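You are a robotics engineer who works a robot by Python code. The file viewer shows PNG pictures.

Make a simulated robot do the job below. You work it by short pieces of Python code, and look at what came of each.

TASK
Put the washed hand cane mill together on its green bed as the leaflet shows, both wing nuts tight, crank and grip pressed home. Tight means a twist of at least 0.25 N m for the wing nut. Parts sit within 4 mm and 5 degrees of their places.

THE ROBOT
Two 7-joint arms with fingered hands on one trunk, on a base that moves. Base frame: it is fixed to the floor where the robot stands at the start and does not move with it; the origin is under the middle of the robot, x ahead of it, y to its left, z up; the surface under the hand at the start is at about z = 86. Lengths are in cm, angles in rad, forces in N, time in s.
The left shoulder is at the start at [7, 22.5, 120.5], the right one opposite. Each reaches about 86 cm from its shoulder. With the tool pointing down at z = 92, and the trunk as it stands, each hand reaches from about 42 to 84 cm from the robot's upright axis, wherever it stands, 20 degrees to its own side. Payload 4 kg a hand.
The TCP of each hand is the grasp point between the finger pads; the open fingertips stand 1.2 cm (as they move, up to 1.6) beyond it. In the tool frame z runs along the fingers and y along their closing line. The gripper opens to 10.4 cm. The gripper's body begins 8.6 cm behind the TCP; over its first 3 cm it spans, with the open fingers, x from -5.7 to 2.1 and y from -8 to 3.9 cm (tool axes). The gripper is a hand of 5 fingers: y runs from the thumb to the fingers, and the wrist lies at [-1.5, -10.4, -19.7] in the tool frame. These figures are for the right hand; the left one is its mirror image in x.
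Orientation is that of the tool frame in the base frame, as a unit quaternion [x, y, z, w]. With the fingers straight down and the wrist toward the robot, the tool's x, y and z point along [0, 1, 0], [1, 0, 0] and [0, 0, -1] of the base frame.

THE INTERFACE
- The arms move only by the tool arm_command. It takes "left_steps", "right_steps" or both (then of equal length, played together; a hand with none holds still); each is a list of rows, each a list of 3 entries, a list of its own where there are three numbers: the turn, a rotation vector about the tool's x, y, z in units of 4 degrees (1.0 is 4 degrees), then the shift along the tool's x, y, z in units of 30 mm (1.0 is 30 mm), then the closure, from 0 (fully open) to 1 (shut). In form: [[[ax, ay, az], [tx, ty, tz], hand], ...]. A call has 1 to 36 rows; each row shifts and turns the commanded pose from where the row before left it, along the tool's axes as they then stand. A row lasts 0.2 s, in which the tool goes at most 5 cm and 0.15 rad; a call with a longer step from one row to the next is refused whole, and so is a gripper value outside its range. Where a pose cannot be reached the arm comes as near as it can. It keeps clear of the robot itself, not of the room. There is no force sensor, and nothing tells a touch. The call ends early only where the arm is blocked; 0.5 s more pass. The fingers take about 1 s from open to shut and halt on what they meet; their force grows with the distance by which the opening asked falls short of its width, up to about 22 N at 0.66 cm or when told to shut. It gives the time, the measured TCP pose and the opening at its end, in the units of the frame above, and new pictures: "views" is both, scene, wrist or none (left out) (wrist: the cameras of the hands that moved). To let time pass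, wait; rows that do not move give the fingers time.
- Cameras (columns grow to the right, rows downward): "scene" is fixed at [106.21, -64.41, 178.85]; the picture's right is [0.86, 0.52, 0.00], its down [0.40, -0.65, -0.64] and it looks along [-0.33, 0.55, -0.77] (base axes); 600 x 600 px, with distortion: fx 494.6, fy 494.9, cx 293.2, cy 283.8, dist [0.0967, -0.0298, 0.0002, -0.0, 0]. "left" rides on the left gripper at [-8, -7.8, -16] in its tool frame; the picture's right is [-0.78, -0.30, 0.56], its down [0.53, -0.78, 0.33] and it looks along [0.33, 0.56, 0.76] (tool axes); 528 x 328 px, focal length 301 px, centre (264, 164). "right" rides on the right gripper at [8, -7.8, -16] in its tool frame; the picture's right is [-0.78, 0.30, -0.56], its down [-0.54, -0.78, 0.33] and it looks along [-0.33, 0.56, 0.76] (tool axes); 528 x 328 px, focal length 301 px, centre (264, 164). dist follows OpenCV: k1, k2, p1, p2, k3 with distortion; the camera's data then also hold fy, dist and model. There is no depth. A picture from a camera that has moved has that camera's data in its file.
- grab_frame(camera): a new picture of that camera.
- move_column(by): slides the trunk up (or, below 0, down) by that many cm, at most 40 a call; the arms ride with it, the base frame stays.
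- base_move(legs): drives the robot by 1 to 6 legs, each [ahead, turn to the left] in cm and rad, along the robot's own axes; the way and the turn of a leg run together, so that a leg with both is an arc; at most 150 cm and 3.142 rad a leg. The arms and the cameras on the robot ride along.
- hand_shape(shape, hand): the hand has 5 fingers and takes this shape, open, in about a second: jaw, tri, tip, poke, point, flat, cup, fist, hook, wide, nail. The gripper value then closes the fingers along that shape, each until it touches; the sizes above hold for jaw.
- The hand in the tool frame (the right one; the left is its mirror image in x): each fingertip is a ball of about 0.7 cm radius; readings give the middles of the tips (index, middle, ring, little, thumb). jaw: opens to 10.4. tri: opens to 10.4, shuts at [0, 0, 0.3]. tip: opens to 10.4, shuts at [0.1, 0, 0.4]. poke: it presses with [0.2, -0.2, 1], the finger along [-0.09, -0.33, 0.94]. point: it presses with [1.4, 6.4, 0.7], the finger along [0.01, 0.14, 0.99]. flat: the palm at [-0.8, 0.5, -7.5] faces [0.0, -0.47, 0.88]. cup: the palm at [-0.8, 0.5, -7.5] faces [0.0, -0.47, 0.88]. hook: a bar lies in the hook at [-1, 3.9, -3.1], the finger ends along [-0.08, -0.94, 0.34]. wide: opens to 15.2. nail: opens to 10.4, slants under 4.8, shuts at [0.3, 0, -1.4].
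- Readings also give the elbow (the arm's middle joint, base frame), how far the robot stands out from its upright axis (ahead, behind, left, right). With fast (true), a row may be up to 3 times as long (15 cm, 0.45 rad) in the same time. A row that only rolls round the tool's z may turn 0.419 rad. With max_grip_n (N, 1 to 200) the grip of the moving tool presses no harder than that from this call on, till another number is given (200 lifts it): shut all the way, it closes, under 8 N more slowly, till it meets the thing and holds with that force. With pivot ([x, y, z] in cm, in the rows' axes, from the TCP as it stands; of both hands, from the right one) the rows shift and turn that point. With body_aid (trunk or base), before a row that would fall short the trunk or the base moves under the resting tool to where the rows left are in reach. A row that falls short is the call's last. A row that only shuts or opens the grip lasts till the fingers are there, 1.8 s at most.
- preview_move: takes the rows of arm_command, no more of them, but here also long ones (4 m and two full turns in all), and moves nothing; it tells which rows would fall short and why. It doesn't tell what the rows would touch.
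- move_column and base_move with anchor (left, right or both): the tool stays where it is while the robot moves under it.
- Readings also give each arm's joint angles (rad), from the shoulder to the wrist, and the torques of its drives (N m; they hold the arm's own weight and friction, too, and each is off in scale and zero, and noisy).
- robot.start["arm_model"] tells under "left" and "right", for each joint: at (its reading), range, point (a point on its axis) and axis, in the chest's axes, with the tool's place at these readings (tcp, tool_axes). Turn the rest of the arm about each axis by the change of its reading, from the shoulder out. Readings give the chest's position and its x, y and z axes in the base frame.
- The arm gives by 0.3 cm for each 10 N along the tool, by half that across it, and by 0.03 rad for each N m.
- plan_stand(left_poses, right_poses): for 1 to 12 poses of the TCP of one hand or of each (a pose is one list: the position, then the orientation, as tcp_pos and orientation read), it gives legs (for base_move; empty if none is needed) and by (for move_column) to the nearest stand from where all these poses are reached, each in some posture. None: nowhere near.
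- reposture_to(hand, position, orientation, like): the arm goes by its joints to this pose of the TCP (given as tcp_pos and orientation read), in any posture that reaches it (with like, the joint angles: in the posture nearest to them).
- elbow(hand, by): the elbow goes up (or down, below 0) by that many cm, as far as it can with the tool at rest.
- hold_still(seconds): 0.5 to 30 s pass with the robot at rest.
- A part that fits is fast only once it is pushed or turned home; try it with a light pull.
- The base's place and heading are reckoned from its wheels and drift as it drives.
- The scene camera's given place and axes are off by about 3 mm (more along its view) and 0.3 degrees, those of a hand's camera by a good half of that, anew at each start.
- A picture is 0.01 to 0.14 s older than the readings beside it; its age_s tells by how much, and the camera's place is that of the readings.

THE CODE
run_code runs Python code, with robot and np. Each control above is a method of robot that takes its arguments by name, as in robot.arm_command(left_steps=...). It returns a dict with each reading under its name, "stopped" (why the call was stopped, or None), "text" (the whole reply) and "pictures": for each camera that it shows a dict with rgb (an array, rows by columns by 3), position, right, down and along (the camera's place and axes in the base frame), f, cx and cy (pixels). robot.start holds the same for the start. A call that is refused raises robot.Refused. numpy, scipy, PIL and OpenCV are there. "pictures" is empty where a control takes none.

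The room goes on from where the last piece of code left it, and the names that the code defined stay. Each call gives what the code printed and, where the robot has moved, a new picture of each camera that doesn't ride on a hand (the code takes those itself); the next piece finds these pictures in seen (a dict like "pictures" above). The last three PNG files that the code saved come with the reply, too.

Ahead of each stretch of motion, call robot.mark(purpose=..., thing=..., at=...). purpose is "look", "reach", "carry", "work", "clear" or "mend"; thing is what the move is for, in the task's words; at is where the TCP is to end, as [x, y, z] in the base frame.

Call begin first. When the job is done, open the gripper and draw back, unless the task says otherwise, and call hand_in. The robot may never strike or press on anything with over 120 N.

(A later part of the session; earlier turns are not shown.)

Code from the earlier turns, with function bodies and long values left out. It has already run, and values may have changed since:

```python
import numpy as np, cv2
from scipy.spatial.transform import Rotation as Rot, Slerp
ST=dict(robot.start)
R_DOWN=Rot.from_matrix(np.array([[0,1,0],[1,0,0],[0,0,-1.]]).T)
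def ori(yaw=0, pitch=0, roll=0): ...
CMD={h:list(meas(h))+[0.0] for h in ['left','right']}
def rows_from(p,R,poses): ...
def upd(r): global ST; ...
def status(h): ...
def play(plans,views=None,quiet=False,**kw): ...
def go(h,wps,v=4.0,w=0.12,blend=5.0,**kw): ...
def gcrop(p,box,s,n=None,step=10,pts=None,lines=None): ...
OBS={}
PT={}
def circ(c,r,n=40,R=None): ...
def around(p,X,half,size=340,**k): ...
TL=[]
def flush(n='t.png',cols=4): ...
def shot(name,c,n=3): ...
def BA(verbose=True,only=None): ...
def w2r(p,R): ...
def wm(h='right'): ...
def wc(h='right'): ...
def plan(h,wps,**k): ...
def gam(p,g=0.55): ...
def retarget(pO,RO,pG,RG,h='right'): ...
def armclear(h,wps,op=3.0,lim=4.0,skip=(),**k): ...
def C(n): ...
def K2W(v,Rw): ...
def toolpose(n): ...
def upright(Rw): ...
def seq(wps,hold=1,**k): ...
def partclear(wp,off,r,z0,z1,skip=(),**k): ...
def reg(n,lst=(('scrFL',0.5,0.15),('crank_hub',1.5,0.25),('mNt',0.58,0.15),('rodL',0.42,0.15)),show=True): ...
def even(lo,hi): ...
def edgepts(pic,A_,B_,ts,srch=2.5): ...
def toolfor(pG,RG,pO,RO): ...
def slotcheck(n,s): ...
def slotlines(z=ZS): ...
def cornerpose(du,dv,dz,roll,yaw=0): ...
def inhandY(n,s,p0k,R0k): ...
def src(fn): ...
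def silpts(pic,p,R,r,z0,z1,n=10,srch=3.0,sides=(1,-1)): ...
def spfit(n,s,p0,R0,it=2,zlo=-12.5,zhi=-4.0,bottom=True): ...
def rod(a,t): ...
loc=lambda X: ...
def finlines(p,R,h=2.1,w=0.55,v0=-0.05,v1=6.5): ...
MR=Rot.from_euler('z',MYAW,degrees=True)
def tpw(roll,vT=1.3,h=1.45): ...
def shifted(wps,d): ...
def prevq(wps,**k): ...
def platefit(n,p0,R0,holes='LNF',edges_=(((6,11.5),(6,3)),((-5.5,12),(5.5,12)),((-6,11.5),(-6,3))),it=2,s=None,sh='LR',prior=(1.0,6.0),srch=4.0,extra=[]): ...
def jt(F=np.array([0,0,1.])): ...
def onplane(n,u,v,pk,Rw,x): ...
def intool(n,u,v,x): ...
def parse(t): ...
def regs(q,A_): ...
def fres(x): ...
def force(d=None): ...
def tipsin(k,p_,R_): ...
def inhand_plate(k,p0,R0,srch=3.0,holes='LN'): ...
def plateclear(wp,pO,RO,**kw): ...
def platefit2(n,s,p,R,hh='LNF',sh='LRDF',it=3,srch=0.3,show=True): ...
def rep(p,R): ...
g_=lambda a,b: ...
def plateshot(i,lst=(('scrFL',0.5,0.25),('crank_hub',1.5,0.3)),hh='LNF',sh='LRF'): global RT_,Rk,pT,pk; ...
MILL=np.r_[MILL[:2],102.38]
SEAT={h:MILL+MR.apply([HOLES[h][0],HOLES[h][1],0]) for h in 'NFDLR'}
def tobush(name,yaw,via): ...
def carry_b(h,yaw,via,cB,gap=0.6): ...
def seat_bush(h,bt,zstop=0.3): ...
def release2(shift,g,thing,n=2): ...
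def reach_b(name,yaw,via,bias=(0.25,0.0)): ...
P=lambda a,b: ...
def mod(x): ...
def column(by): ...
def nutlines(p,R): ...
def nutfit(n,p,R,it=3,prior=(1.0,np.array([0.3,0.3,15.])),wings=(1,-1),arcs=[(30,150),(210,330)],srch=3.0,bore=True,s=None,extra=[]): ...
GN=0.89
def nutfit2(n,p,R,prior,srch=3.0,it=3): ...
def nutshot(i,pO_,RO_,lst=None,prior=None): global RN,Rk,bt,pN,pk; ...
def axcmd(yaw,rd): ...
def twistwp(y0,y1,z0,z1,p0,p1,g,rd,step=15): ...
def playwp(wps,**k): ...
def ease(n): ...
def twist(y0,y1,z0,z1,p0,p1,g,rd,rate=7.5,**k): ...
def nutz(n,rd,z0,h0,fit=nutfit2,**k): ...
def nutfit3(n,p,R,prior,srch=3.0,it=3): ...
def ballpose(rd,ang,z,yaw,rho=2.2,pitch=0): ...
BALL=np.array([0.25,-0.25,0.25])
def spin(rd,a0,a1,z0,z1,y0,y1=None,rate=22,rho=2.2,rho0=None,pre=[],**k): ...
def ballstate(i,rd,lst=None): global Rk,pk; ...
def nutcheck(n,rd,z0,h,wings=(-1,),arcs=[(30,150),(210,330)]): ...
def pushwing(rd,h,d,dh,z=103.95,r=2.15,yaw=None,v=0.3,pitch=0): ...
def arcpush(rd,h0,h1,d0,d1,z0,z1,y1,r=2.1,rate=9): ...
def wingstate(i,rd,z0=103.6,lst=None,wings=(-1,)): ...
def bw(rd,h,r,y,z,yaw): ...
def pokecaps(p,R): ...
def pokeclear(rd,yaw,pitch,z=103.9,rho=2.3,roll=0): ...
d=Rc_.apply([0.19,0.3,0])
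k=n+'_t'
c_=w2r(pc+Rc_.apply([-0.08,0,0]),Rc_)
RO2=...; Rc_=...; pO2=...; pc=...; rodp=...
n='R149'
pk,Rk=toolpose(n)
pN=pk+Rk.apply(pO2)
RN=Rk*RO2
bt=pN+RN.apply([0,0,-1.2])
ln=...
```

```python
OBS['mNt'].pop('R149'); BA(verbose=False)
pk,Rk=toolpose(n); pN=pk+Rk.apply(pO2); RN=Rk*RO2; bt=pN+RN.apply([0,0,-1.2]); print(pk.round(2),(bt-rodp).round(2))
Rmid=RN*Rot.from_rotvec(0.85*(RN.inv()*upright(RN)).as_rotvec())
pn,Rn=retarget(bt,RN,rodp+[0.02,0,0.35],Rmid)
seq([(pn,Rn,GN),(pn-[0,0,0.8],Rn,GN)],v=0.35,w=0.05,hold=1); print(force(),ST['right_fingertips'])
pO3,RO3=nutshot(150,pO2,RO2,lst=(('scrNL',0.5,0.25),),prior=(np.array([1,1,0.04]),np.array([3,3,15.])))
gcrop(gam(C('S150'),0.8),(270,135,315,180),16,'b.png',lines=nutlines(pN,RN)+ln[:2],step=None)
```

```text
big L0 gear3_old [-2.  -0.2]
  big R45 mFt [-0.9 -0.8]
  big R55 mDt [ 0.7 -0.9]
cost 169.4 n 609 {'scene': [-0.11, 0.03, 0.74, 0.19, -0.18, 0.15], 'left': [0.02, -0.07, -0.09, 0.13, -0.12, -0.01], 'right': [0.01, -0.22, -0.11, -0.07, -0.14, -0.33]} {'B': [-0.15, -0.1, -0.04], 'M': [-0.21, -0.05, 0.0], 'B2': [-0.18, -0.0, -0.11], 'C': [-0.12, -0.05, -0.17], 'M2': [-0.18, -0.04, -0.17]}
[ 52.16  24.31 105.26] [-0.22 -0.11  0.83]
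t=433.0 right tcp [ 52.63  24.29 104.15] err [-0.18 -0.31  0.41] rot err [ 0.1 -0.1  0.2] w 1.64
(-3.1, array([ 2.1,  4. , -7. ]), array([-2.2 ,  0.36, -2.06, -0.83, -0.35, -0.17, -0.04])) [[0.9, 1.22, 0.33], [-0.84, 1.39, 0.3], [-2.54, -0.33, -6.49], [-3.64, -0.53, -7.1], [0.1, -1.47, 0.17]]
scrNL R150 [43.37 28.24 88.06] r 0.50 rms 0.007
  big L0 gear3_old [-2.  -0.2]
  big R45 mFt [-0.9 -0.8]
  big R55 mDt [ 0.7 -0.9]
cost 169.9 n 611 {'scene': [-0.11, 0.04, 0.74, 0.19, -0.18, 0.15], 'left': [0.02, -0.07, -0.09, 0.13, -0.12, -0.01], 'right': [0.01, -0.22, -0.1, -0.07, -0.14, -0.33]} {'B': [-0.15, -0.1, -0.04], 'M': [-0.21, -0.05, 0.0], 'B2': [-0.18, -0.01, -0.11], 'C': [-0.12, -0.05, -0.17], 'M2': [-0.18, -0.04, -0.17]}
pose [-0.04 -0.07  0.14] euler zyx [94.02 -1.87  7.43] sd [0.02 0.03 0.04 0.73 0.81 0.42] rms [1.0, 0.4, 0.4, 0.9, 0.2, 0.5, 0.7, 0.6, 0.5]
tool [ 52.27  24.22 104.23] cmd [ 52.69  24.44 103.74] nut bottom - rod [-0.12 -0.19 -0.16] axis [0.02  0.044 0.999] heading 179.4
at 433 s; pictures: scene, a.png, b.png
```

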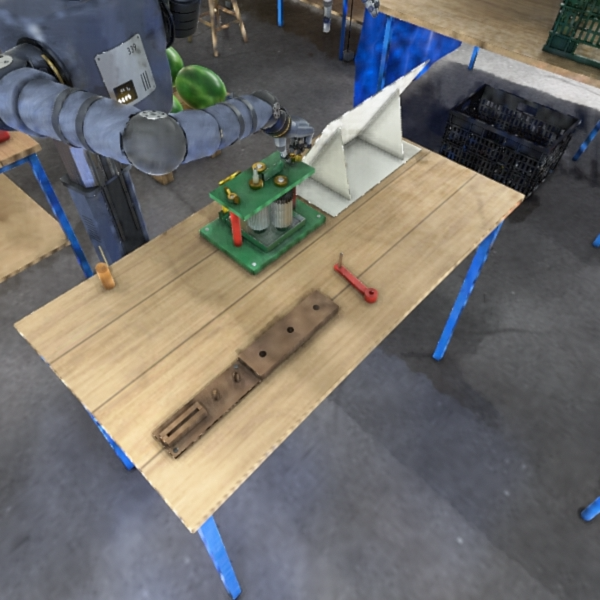

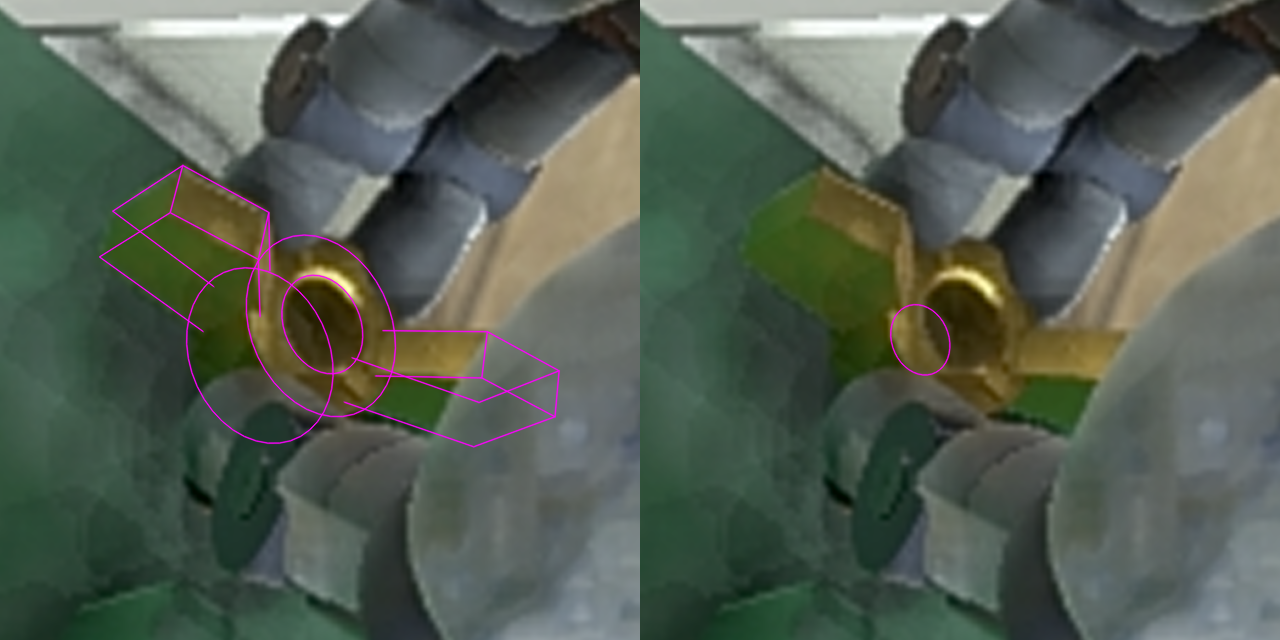

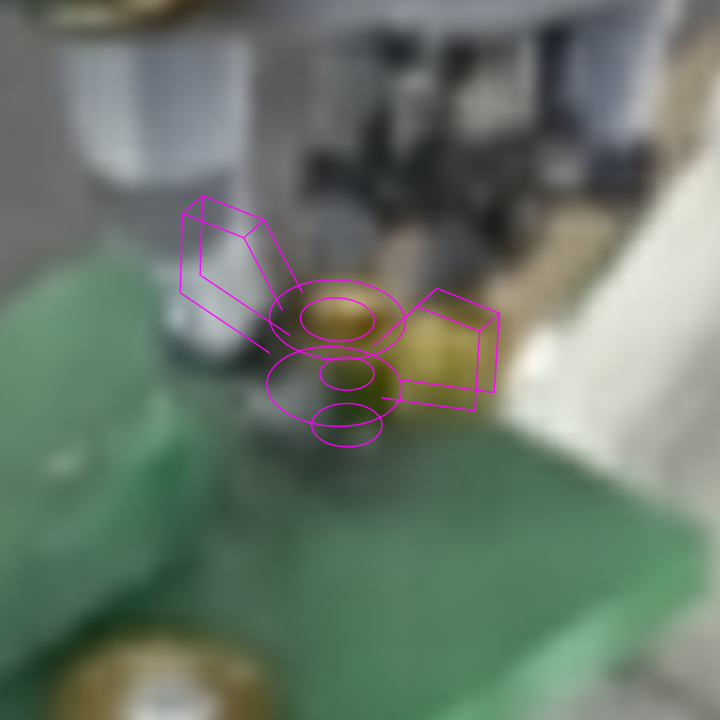

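```python
def axcmd(yaw,rd): return PT[rd][:2]+np.array([0.28*(yaw+12)/97,0.06])
pOk=np.array([0.0,-0.09,0.14])
robot.mark(purpose='work',thing='wing nut',at=[float(rodp[0]),float(rodp[1]),103.8])
twist(85,-9,103.85,103.8,5,4,GN,'rodL',rate=7); print(force(),ST['right_fingertips'],ST['right_joint angles'])
n='R151'; shot(n,'right'); shot('S151','scene')
reg(n,lst=(('scrNL',0.5,0.25),('scrFL',0.5,0.25)),show=False); TL.clear()
z_,h_=nutz(n,'rodL',104.3,88); 
p_=np.r_[rodp[:2],z_]; TL.append(around(gam(C('S151'),0.7),p_,3.6,size=640,lines=nutlines(p_,Rot.from_euler('z',h_,degrees=True)))); flush('a.png',2)
gcrop(gam(C(n),0.7),(0,0,528,328),2.2,'b.png',lines=[circ(PT[k],0.5) for k in ('rodL','scrNL','scrFL')],step=None)
```

```text
t=436.6 right tcp [ 52.5   24.55 104.  ] err [-0.09 -0.05  0.2 ] rot err [-0.1 -0.3  0.1] w 1.65
(-6.0, array([-1.6, -4.2, -3.4]), array([-1.95,  1.03, -1.22, -0.53,  0.95, -0.75, -0.16])) [[0.88, 1.27, 0.3], [-0.78, 1.5, 0.23], [-2.54, -0.33, -6.49], [-3.64, -0.53, -7.1], [0.12, -1.35, 0.18]] [1.292, -0.347, -1.627, 1.576, 0.644, -1.927, 1.937]
scrNL R151 [43.4  28.27 88.06] r 0.44 rms 0.022
scrFL R151 [60.78 24.63 88.07] r 0.52 rms 0.009
  big L0 gear3_old [-1.9 -0.2]
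  big R45 mFt [-0.9 -0.8]
  big R55 mDt [ 0.7 -0.9]
cost 174.2 n 615 {'scene': [-0.11, 0.04, 0.73, 0.19, -0.19, 0.15], 'left': [0.02, -0.08, -0.1, 0.12, -0.12, -0.01], 'right': [0.01, -0.22, -0.11, -0.07, -0.15, -0.33]} {'B': [-0.14, -0.09, -0.05], 'M': [-0.2, -0.06, 0.01], 'B2': [-0.17, -0.01, -0.1], 'C': [-0.12, -0.06, -0.17], 'M2': [-0.18, -0.04, -0.17]}
pose [ 52.47  24.36 104.17] euler zyx [8.869e+01 6.000e-02 1.800e-01] sd [0.02 0.02 0.04 0.19 0.2  0.34] rms [0.8, 0.7, 0.2, 0.7, 0.5, 0.1, 1.2, 0.2, 0.2]
base above plate 0.59 heading 88.7
at 437 s; pictures: scene, a.png, b.png
```

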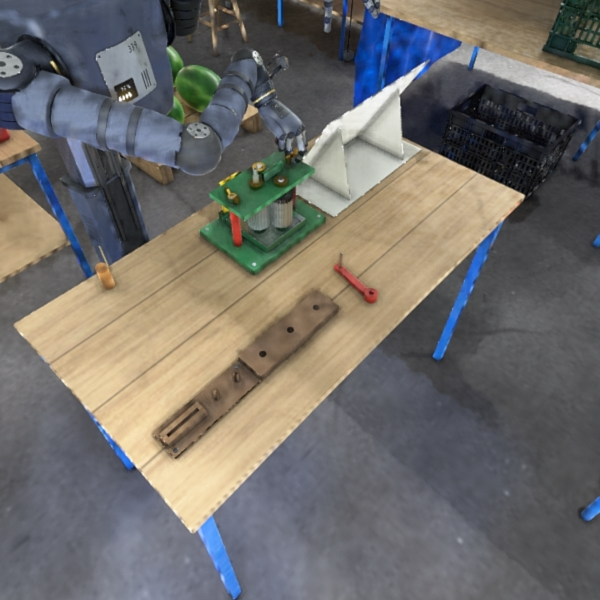

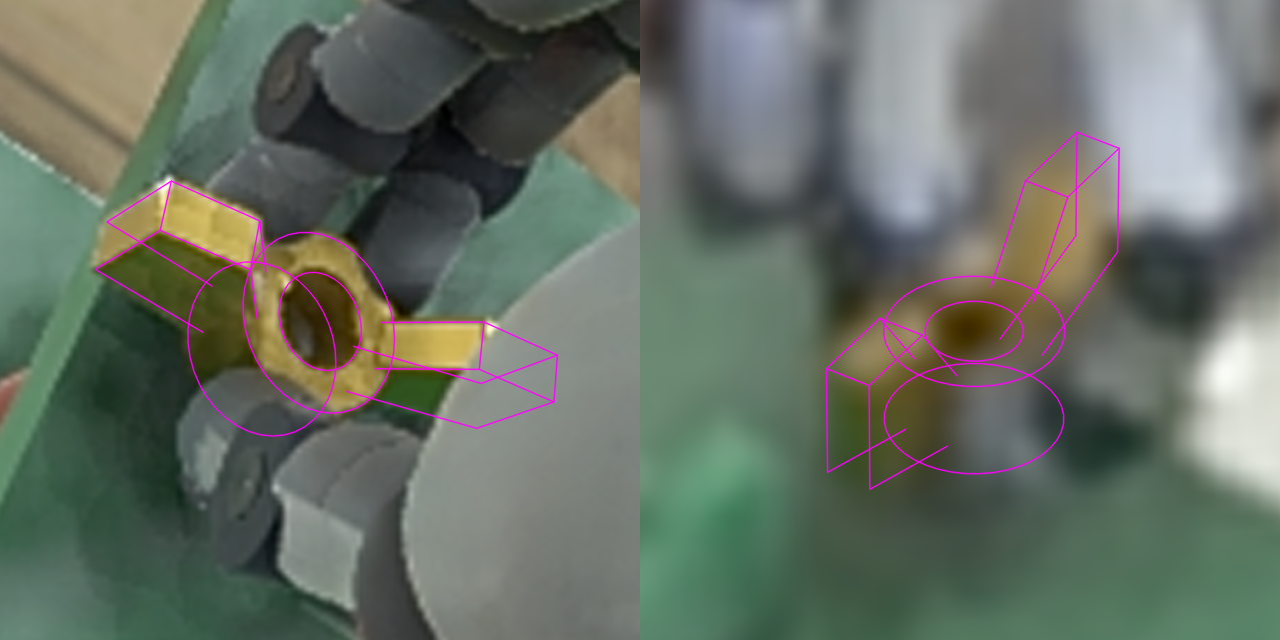

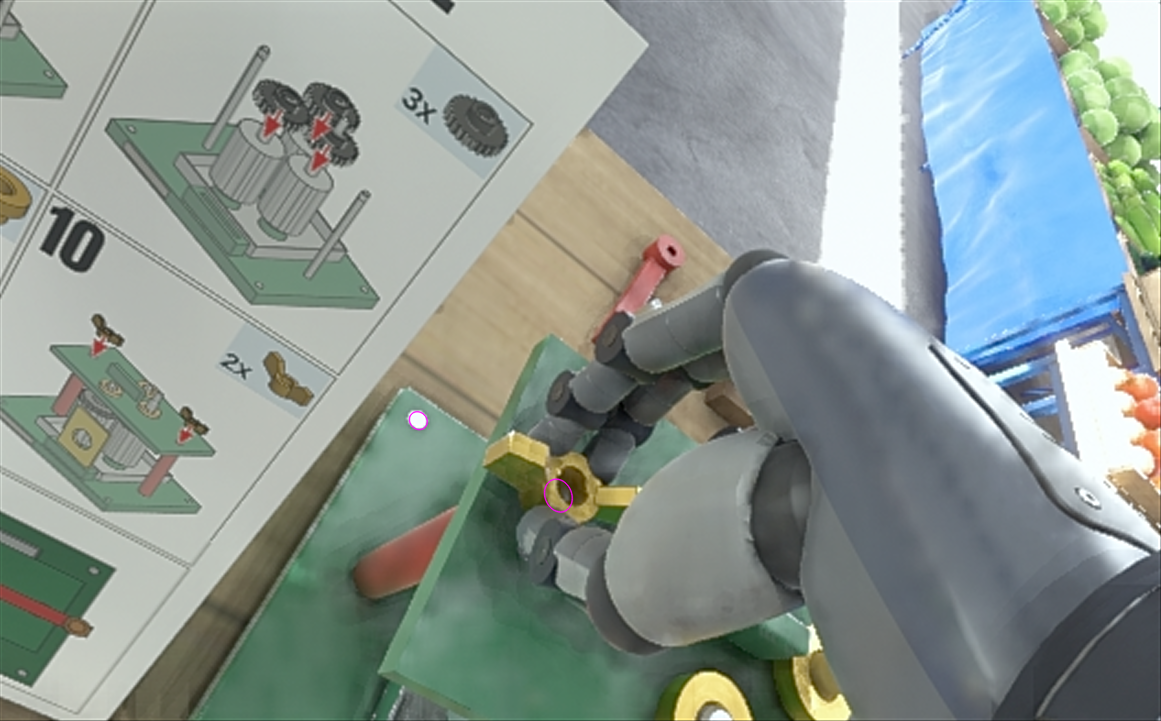

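```python
OBS['scrNL'].pop('R151'); BA(verbose=False)
release2([0,0,0.25],0.74,'wing nut'); print(ST['right_grip_width'])
YS=50; PS=18; ERR=np.array([-0.2,-0.1,0.24])
st=ballpose('rodL',314,104.35,YS,pitch=PS); pc,Rc_=wc()
robot.mark(purpose='reach',thing='wing nut',at=[float(x) for x in st[0]])
wp=[(pc+[0,0,2.8],Rc_,0.74,1.3),(st[0]+[0,-0.3,3.3],st[1],0.74,2.5)]
armclear('right',wp,op=3,blend=1.2,skip=('plate','rodL','spL')); s=prevq(wp,blend=1.2); print(s)
circ_=[ballpose('rodL',a,104.0,YS,pitch=PS) for a in range(314,-60,-30)]; print(prevq(wp+circ_,blend=0.1)); print(pokeclear('rodL',YS,PS))
if s=='ok':
    go('right',wp,blend=1.2,w=0.14)
    r=robot.hand_shape(shape='poke',hand='right'); upd(r); CMD['right'][2]=0.0; print(ST['right_fingertips'],ST['right_joint angles'])
    n='R152'; shot(n,'right'); shot('S152','scene')
    gcrop(gam(C(n),0.7),(0,0,528,328),2.2,'b.png',lines=[circ(PT[k],0.5) for k in ('rodL','scrNL','scrFL','mNt')],step=None)
```

```text
big L0 gear3_old [-2.  -0.2]
  big R45 mFt [-0.9 -0.8]
  big R55 mDt [ 0.7 -0.9]
cost 171.0 n 613 {'scene': [-0.12, 0.03, 0.73, 0.19, -0.19, 0.15], 'left': [0.02, -0.08, -0.09, 0.13, -0.12, -0.01], 'right': [0.02, -0.22, -0.11, -0.07, -0.14, -0.33]} {'B': [-0.15, -0.1, -0.05], 'M': [-0.21, -0.05, 0.0], 'B2': [-0.18, -0.01, -0.11], 'C': [-0.12, -0.05, -0.17], 'M2': [-0.18, -0.04, -0.17]}
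t=437.5 right tcp [ 52.55  24.4  104.2 ] err [-0.04 -0.2   0.15] rot err [-0.1 -0.1  0.3] w 2.56
2.56
clearance {'leaf': (3.3, 'fing', [53.0, 24.0, 107.0]), 'fin': (1.7, 'thumb', [54.0, 23.0, 108.0])} | joint margin 0.05 end q [ 1.46  0.13 -1.73  1.99  0.48 -1.05  1.32] elbow [ 53. -21. 127.]
ok
ok
{'fin': (0.8, 'thumb'), 'leaf': (1.3, 'idx')}
t=441.2 right tcp [ 54.49  22.49 107.97] err [-0.1  -0.15  0.24] rot err [0.1 0.1 0.4] w 2.64
[[0.07, 0.61, 0.51], [-0.89, -0.34, -4.45], [-2.45, -0.75, -5.05], [-3.92, -0.96, -5.71], [0.96, 0.19, -3.83]] [1.417, 0.15, -1.676, 2.012, 0.485, -1.07, 1.255]
at 443 s; pictures: scene, b.png
```

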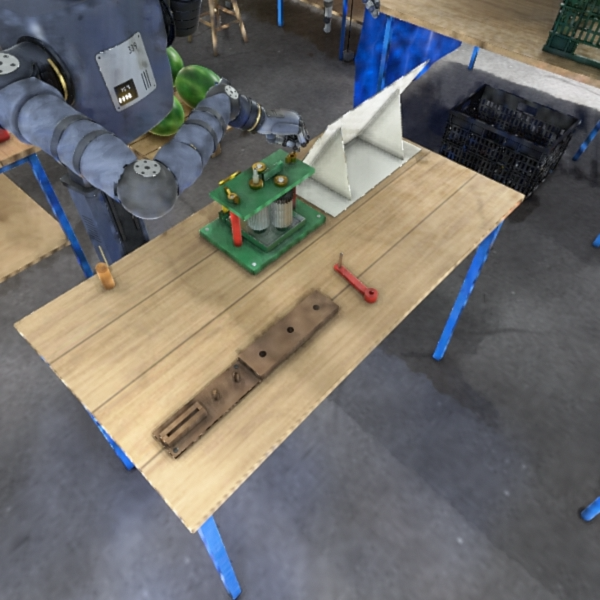

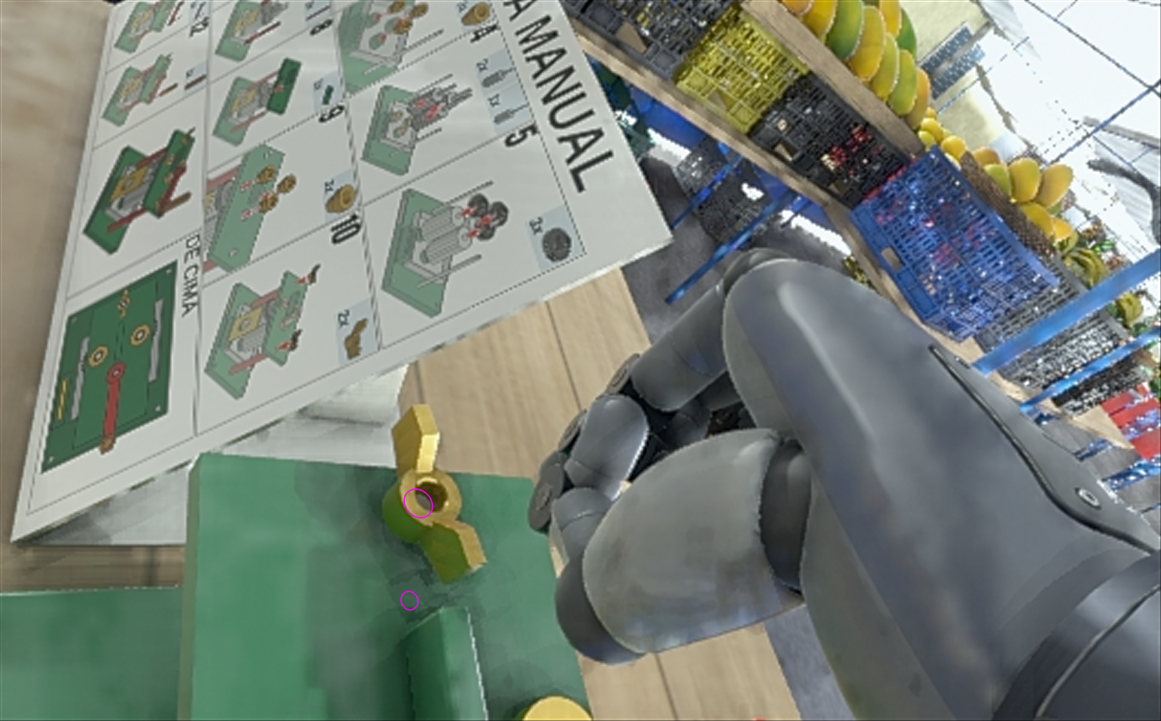

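```python
n='R152'; TL.clear()
p_,R_=nutfit(n,np.r_[rodp[:2],104.28],Rot.from_euler('z',88.7,degrees=True),prior=(np.array([0.25,0.25,0.08]),np.array([0.2,0.2,15.])),srch=4,wings=(1,-1)); print((p_-rodp).round(2))
TL.append(around(gam(C(n),0.5),p_,1.3,size=640,lines=[circ(np.r_[p_[:2],103.37],0.42),circ(p_,0.57)])); flush('a.png',2)
pk,Rk=toolpose(n); ERR=pk-wc()[0]-np.r_[(p_-rodp)[:2],0]; print('ERR',ERR.round(2)); HL=R_.as_euler('ZYX',degrees=True)[0]+180
def spin(rd,a0,a1,z0,z1,y0,y1=None,rate=25,rho=2.2,rho0=None,pre=[],pitch=0,**k):
    n=int(np.ceil(abs(a1-a0)/rate))+2; y1=y0 if y1 is None else y1; rho0=rho0 or rho
    wps=[ballpose(rd,a0+(a1-a0)*f,z0+(z1-z0)*f,y0+(y1-y0)*f,rho+(rho0-rho)*max(0,1-f*abs(a1-a0)/50),pitch=pitch) for f in ease(n)]
    ps=(plan('right',pre,v=1.5,blend=1) if pre else [])+[tuple(w2r(w[0],w[1]))+(0.0,) for w in wps]
    return play({'right':ps},**k)
```

```text
pose [ 52.29  24.11 104.32] euler zyx [ 8.905e+01 -6.000e-02 -1.400e-01] sd [0.04 0.02 0.06 0.19 0.19 0.34] rms [0.5, 0.6, 0.4, 0.4, 0.3, 0.4, 0.4, 0.5]
[-0.14 -0.19  0.99]
ERR [-0.22 -0.05  0.2 ]
at 443 s; pictures: a.png
```

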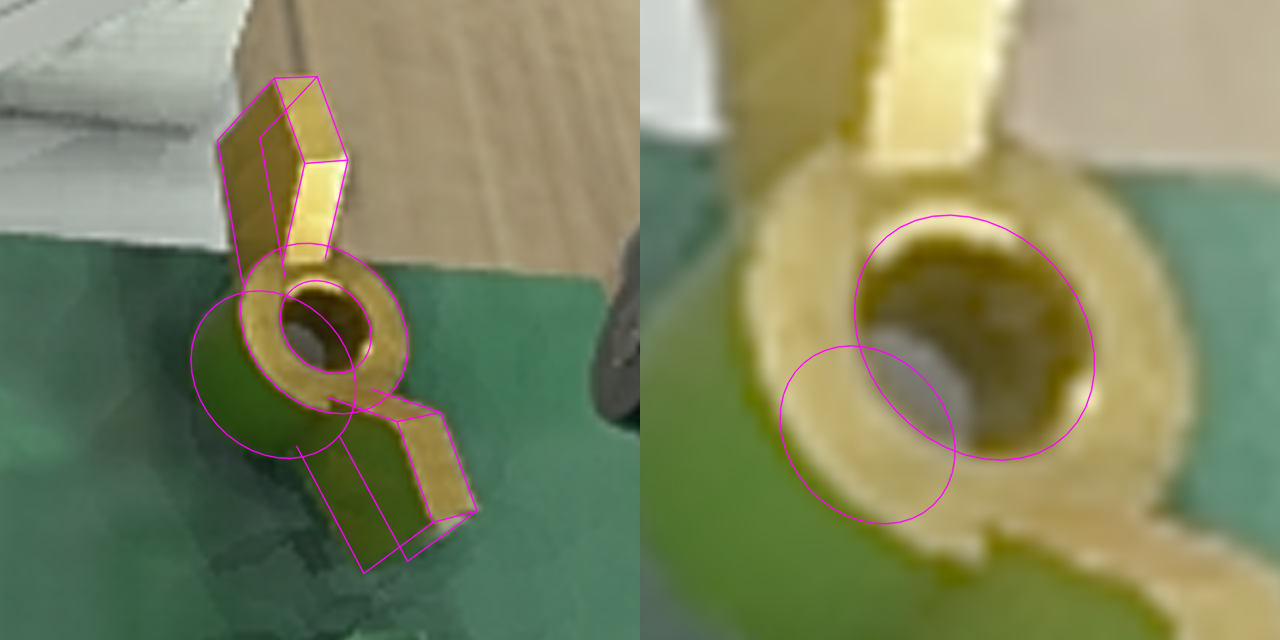

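```python
A0=HL+45; A1=HL+26-1060
st=ballpose('rodL',A0,104.4,YS,pitch=PS)
robot.mark(purpose='work',thing='wing nut',at=[float(x) for x in ballpose('rodL',A1,103.95,YS,pitch=PS)[0]])
spin('rodL',A0,A1,104.4,103.95,YS,pitch=PS,pre=[(st[0]+[0,0,2.2],st[1],0.0),st])
def nutcheck(n,rd,z0,h,wings=(-1,),arcs=[(30,150),(210,330)]):
    TL.clear()
    p_,R_=nutfit(n,np.r_[PT[rd][:2],z0],Rot.from_euler('z',h,degrees=True),prior=(np.array([0.2,0.2,0.12]),np.array([0.2,0.2,15.])),wings=wings,srch=5,arcs=arcs)
    print('base above plate %.2f'%(p_[2]-1.2-102.38),(p_-PT[rd]).round(2))
    TL.append(around(gam(C(n),0.5),p_,1.3,size=640,lines=[circ(np.r_[p_[:2],103.37],0.42),circ(p_,0.57)])); TL.append(around(gam(C('S'+n[1:]),0.7),p_,3.6,size=640,lines=nutlines(np.r_[PT[rd][:2],p_[2]],R_))); flush('a.png',3); return p_,R_
h_=wingstate(153,'rodL',z0=103.8)
```

```text
t=453.4 right tcp [ 54.61  22.83 104.21] err [-0.03 -0.08  0.14] rot err [ 0.1 -0.1  0.4] w 0.00
ball [ 53.81  22.56 104.03] rho 2.21 ang -51.7 tip [ 0.34 -0.43  0.12] F [-1.7 -1.5 -1. ] torque 0.050 err [-0.21 -0.12  0.21]
pose [ 52.28  24.24 103.87] euler zyx [-7.561e+01 -4.000e-02  6.000e-02] sd [0.06 0.03 0.06 0.2  0.2  0.6 ] rms [0.4, 0.5, 0.4, 0.3, 0.1]
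base above plate 0.29 [-0.16 -0.05  0.53]
heading -75.6 ball in nut frame [2.01 1.06 0.16] F in nut frame [ 1. -2. -1.]
at 454 s; pictures: scene, a.png
```

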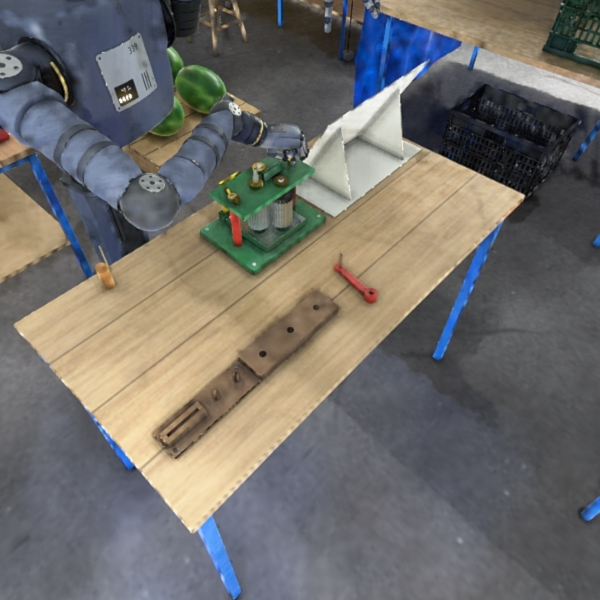

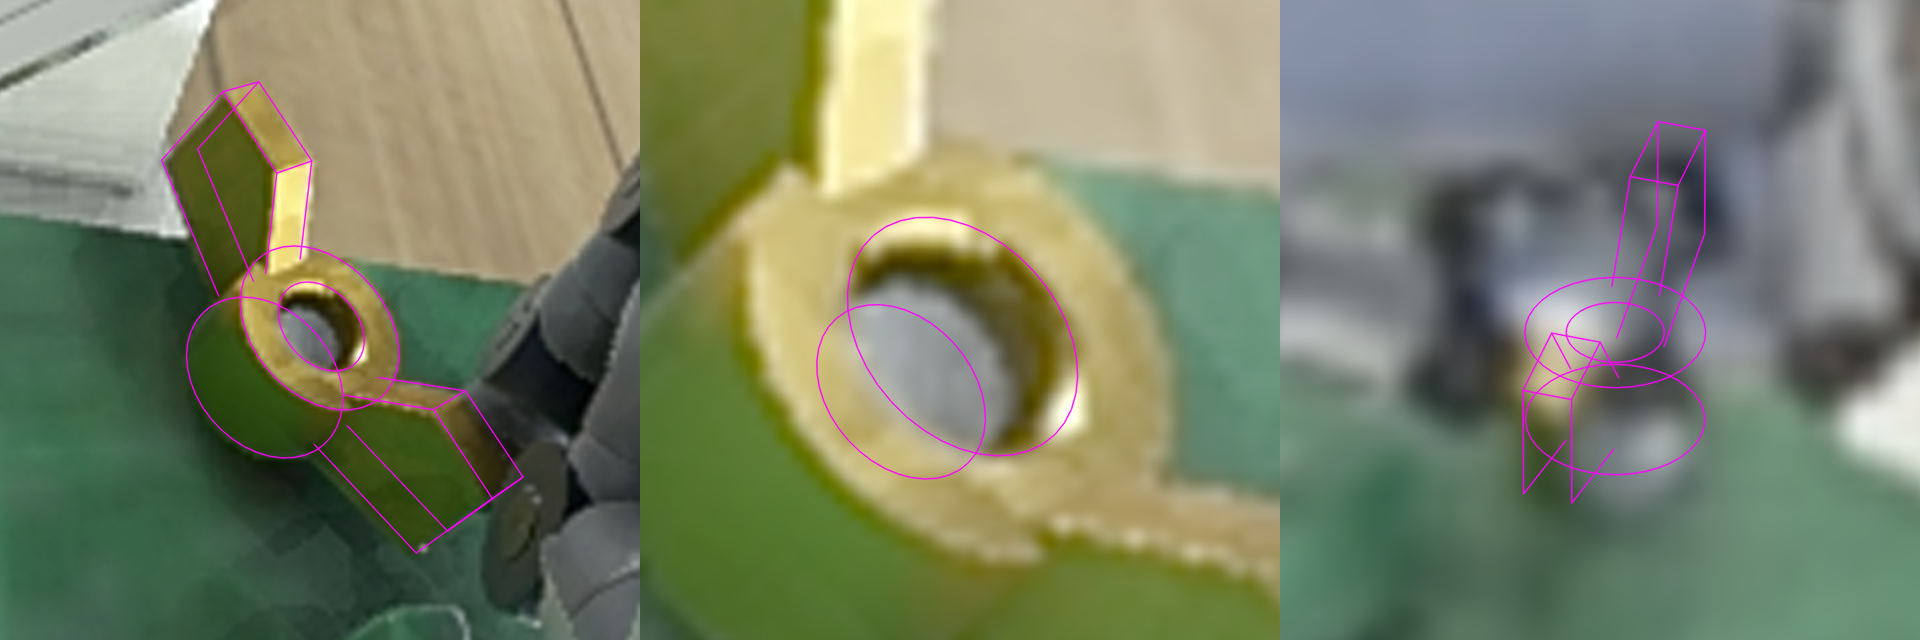

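```python
A2=A1-300
robot.mark(purpose='work',thing='wing nut',at=[float(x) for x in ballpose('rodL',A2,103.85,YS,pitch=PS)[0]])
spin('rodL',A1,A2,103.95,103.85,YS,pitch=PS)
h_=wingstate(154,'rodL',z0=103.7)
```

```text
t=456.9 right tcp [ 55.12  25.07 104.22] err [-0.08  0.03  0.25] rot err [ 0.2 -0.   0.6] w 0.00
ball [ 54.68  25.05 104.15] rho 2.36 ang 18.6 tip [ 0.33 -0.13  0.11] F [-1.5 -4.2 -0.2] torque 0.083 err [-0.09  0.03  0.32]
pose [ 52.34  24.24 103.87] euler zyx [-8.38  0.1   0.11] sd [0.06 0.02 0.07 0.2  0.19 0.39] rms [0.7, 0.5, 0.3, 0.4, 0.3]
base above plate 0.29 [-0.1  -0.05  0.54]
heading -8.4 ball in nut frame [2.2  1.14 0.28] F in nut frame [-0.9 -4.4 -0.2]
at 458 s; pictures: scene, a.png
```

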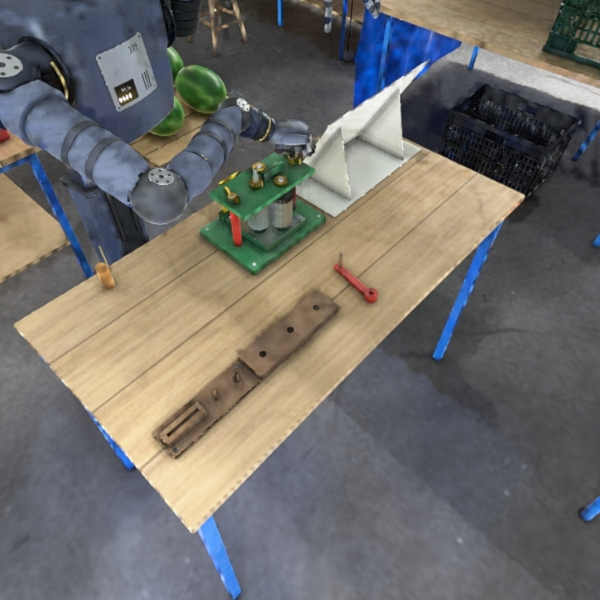

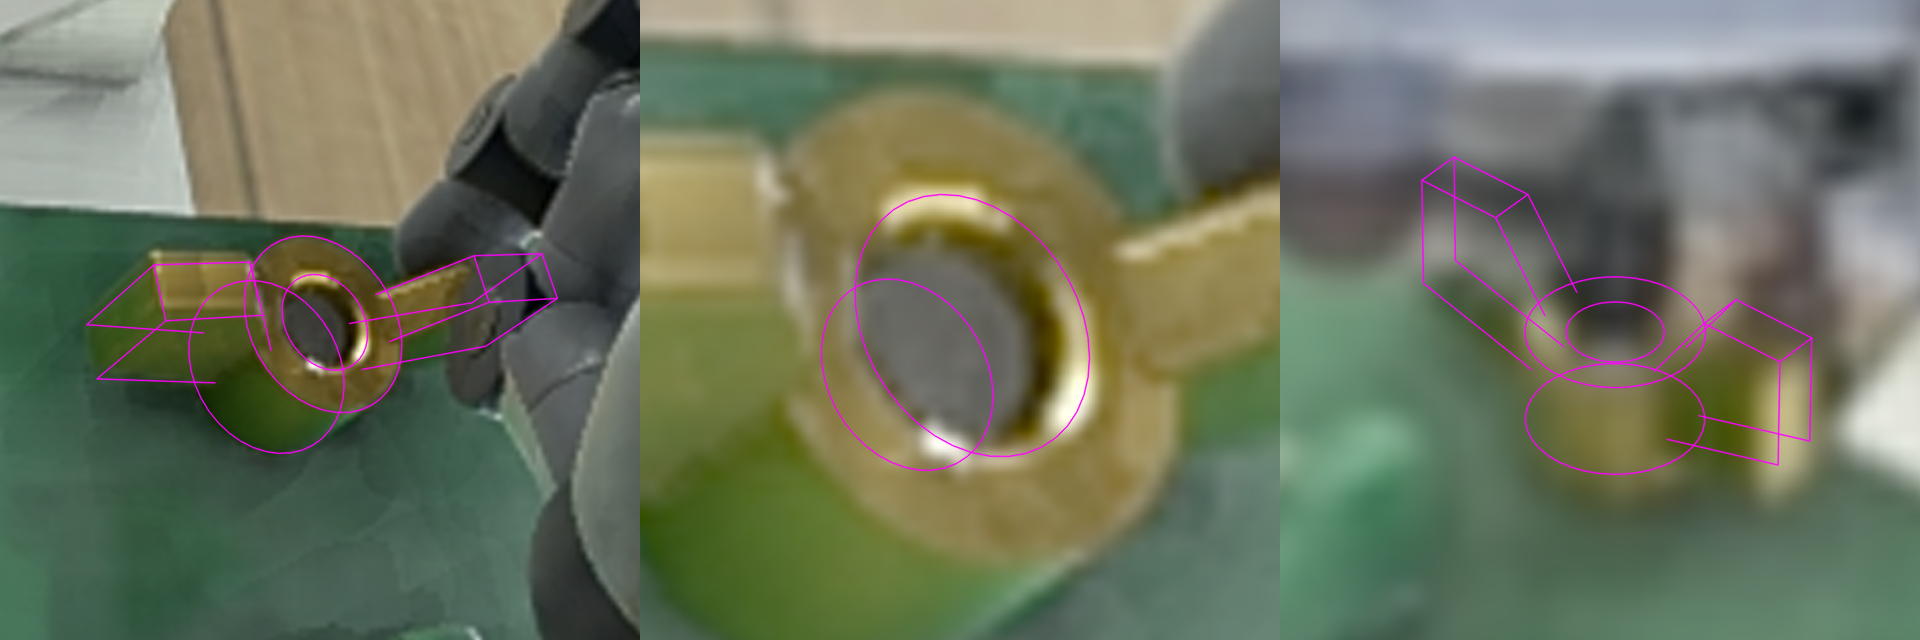

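```python
def arcpush(rd,h0,h1,d0,d1,z0,z1,y1,p1,r0,r1,rate=9):
    y0,p0,_=(wc()[1]*R_DOWN.inv()).as_euler('ZYX',degrees=True); p0=-p0; n=int(np.ceil(max(abs(h1-h0)/rate,abs(y1-y0)/6,abs(p1-p0)/4)))+2; wps=[]
    for f in ease(n):
        R=ori(y0+(y1-y0)*f,p0+(p1-p0)*f); b=np.r_[PT[rd][:2],z0+(z1-z0)*min(1,2*f)]+Rot.from_euler('z',h0+(h1-h0)*f,degrees=True).apply([r0+(r1-r0)*min(1,2*f),0.99-(d0+(d1-d0)*f),0]); wps.append((b-R.apply(BALL)-ERR,R,0.0))
    s=robot.preview_move(right_steps=rows_from(CMD['right'][0],CMD['right'][1],[tuple(w2r(w[0],w[1]))+(0.0,) for w in wps]))['text']
    if 'every row' not in s: print(s[:300]); return
    robot.mark(purpose='work',thing='wing nut',at=[float(x) for x in wps[-1][0]]); return playwp(wps)
pc,Rc_=wc(); b=pc+Rc_.apply(BALL)+ERR-PT['rodL']; print(Rot.from_euler('z',11,degrees=True).apply(b).round(2))
arcpush('rodL',-11,-55,0.4,0.6,103.85,103.7,38,4,2.1,2.5)
h_=wingstate(155,'rodL',z0=103.65)
```

```text
[1.98 0.97 0.52]
t=459.3 right tcp [ 54.97  22.76 103.93] err [0.09 0.13 0.16] rot err [ 0.2 -0.3  0.5] w 0.00
ball [ 54.33  22.86 103.94] rho 2.38 ang -37.2 tip [ 0.38 -0.25  0.06] F [-4.7 -6.7 -1. ] torque 0.194 err [0.01 0.25 0.25]
pose [ 52.47  24.34 103.59] euler zyx [-59.6    0.18   0.11] sd [0.04 0.01 0.07 0.2  0.2  0.44] rms [0.3, 0.7, 0.2, 0.2, 0.5]
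base above plate 0.01 [0.02 0.04 0.25]
heading -59.6 ball in nut frame [2.22 0.86 0.36] F in nut frame [ 3.4 -7.4 -1. ]
at 459 s; pictures: scene, a.png
```

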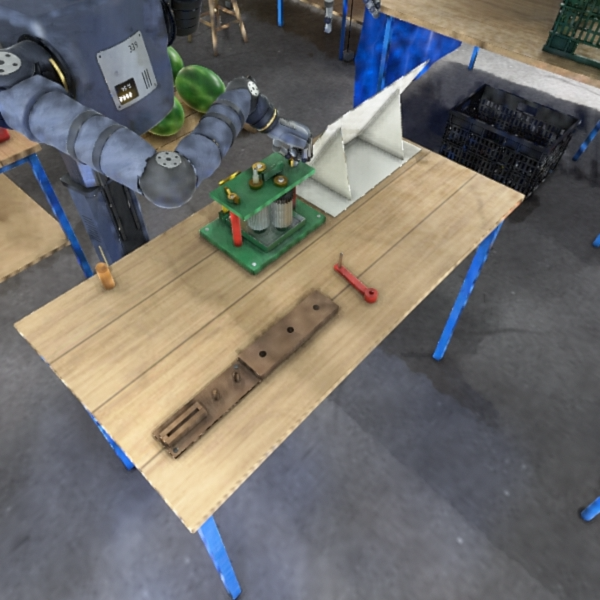

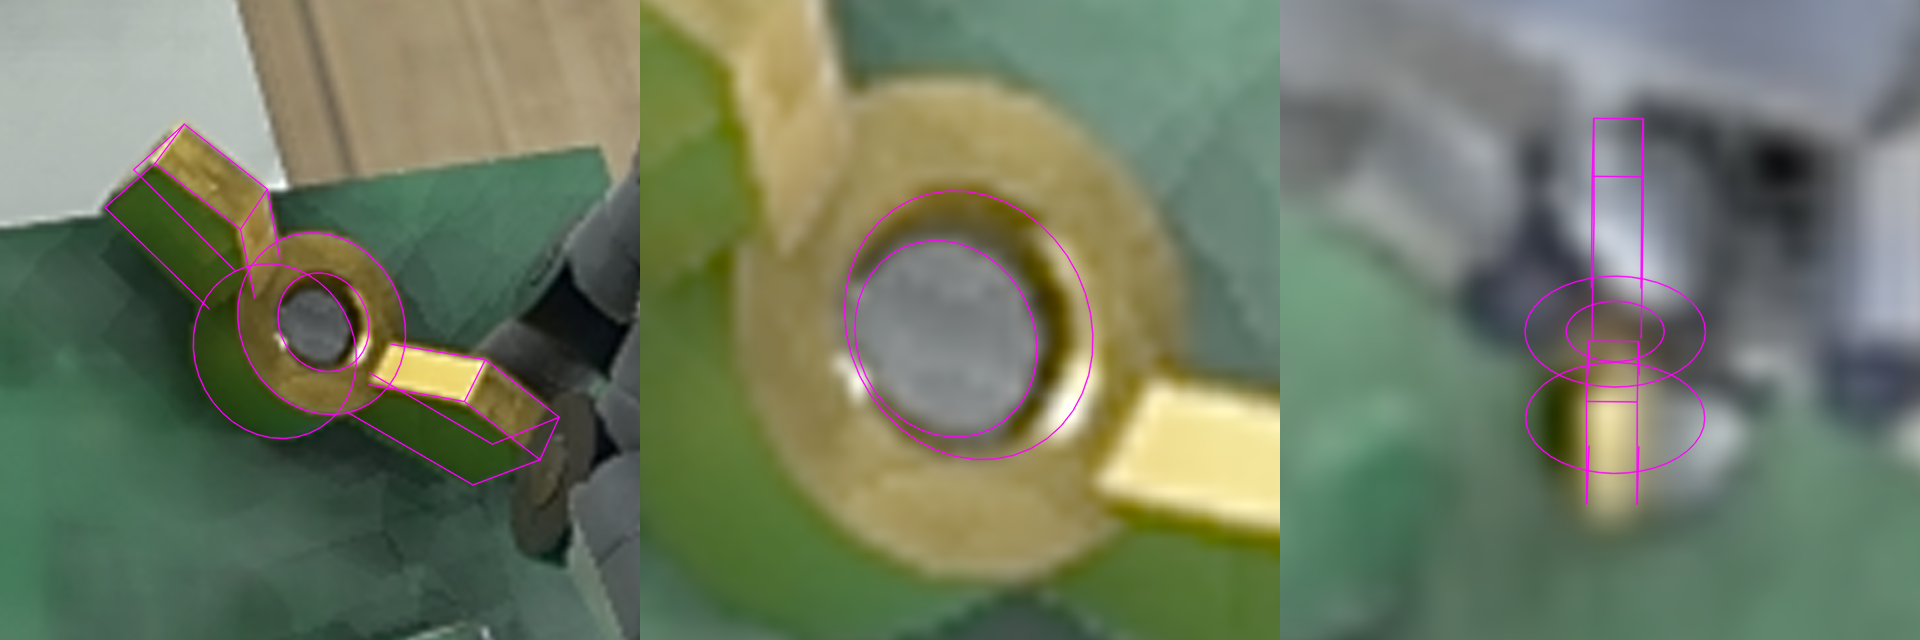

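```python
print(status('right')); print(force()); print(wc()[0], PT['rodL'])
```

```text
right tcp [ 54.97  22.76 103.93] err [0.09 0.13 0.16] rot err [ 0.2 -0.3  0.5] w 0.00
(-9.3, array([-4.7, -6.7, -1. ]), array([-1.51,  0.33, -1.68,  0.85,  1.35, -0.88, -0.21]))
[ 54.75253523  22.46492037 103.77144783] [ 52.44252294  24.29410726 103.33449319]
at 459 s; pictures: none, as the robot has not moved
```

```python
arcpush('rodL',-55,-86,0.6,1.4,103.7,103.65,14,0,2.5,2.7)
h=wingstate(156,'rodL',z0=103.6); print(ST['right_joint angles'])
```

```text
t=460.9 right tcp [ 53.27  21.33 104.  ] err [ 0.39 -0.27  0.3 ] rot err [-0.2 -0.3  0. ] w 0.00
ball [ 53.4   21.43 103.62] rho 3.02 ang -71.6 tip [0.12 0.37 0.33] F [-9.5  0.9 -2.4] torque 0.264 err [ 0.32 -0.22  0.25]
pose [ 52.32  24.31 103.68] euler zyx [-8.622e+01 -1.000e-02 -1.000e-02] sd [0.04 0.01 0.07 0.2  0.2  0.44] rms [0.3, 0.6, 0.3, 0.4, 0.4]
base above plate 0.10 [-0.12  0.02  0.35]
heading -86.2 ball in nut frame [ 2.95  0.89 -0.06] F in nut frame [-1.5 -9.4 -2.4]
[1.292, -0.112, -1.581, 1.806, 0.651, -1.695, 1.587]
at 461 s; pictures: scene, a.png
```

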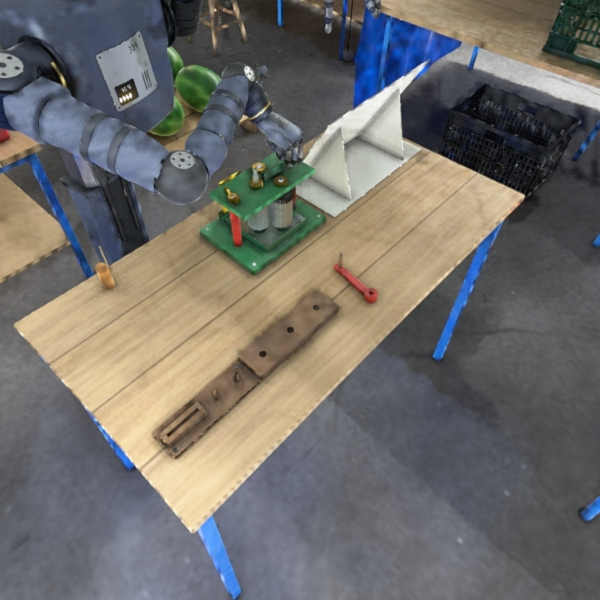

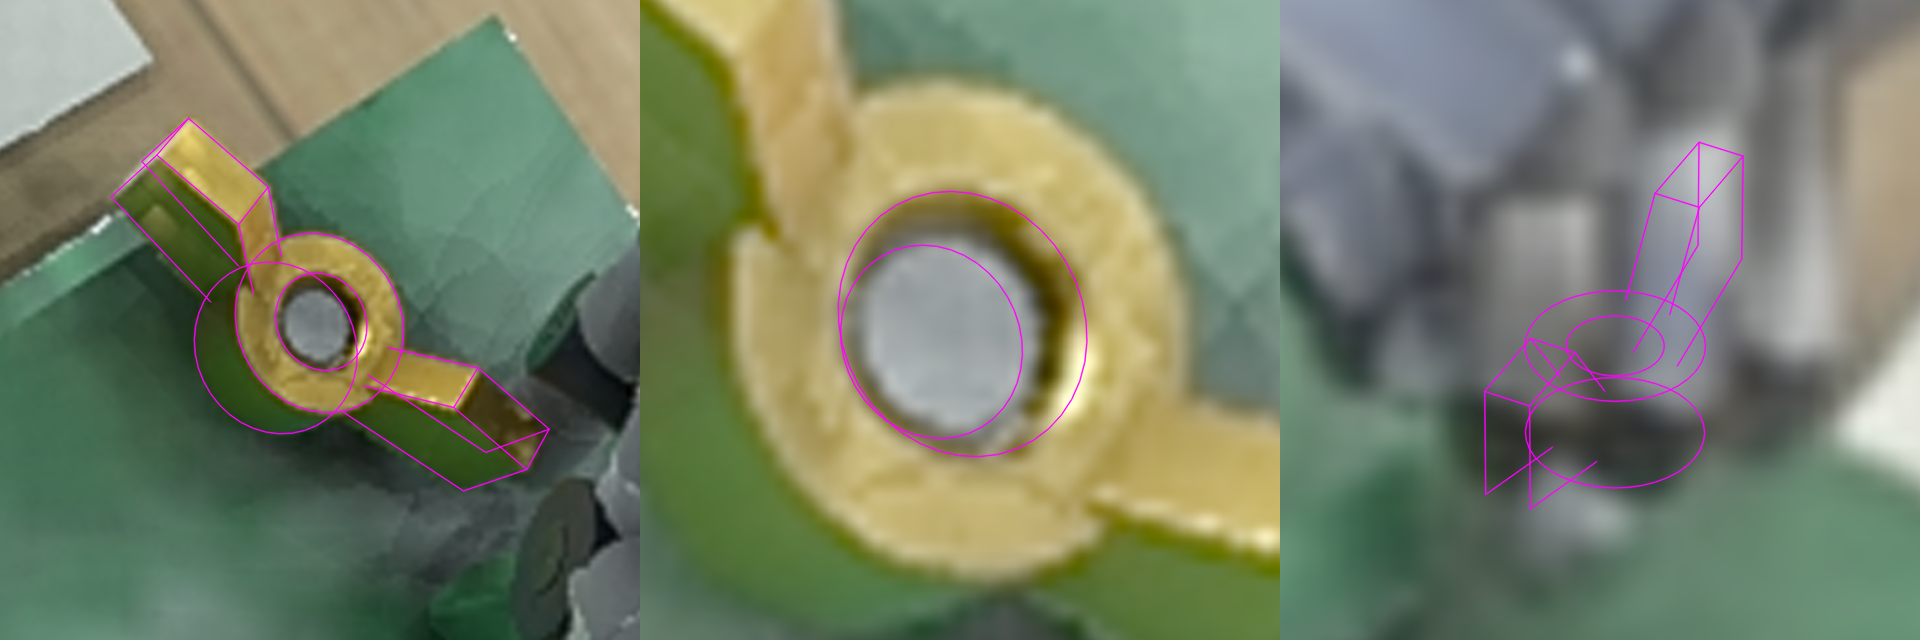

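```python
arcpush('rodL',-86,-103,1.4,1.8,103.65,103.6,8,0,2.7,2.35)
h=wingstate(157,'rodL',z0=103.6); print(ST['right_joint angles'])
```

```text
t=462.2 right tcp [ 51.59  21.98 103.85] err [-0.17 -0.2   0.2 ] rot err [0.  0.  0.4] w 0.00
ball [ 51.35  22.1  103.62] rho 2.45 ang -116.5 tip [0.15 0.01 0.29] F [ 0.5  0.1 -1.9] torque -0.010 err [-0.26 -0.07  0.25]
pose [ 52.66  24.22 103.19] euler zyx [-1.383e+02  1.000e-01  9.000e-02] sd [0.05 0.02 0.08 0.2  0.2  0.59] rms [0.7, 0.6, 1.0, 1.2, 1.6]
base above plate -0.39 [ 0.22 -0.07 -0.14]
heading -138.3 ball in nut frame [2.39 0.71 0.43] F in nut frame [-0.4  0.3 -1.9]
[1.265, -0.171, -1.581, 1.791, 0.639, -1.787, 1.689]
at 462 s; pictures: scene, a.png
```

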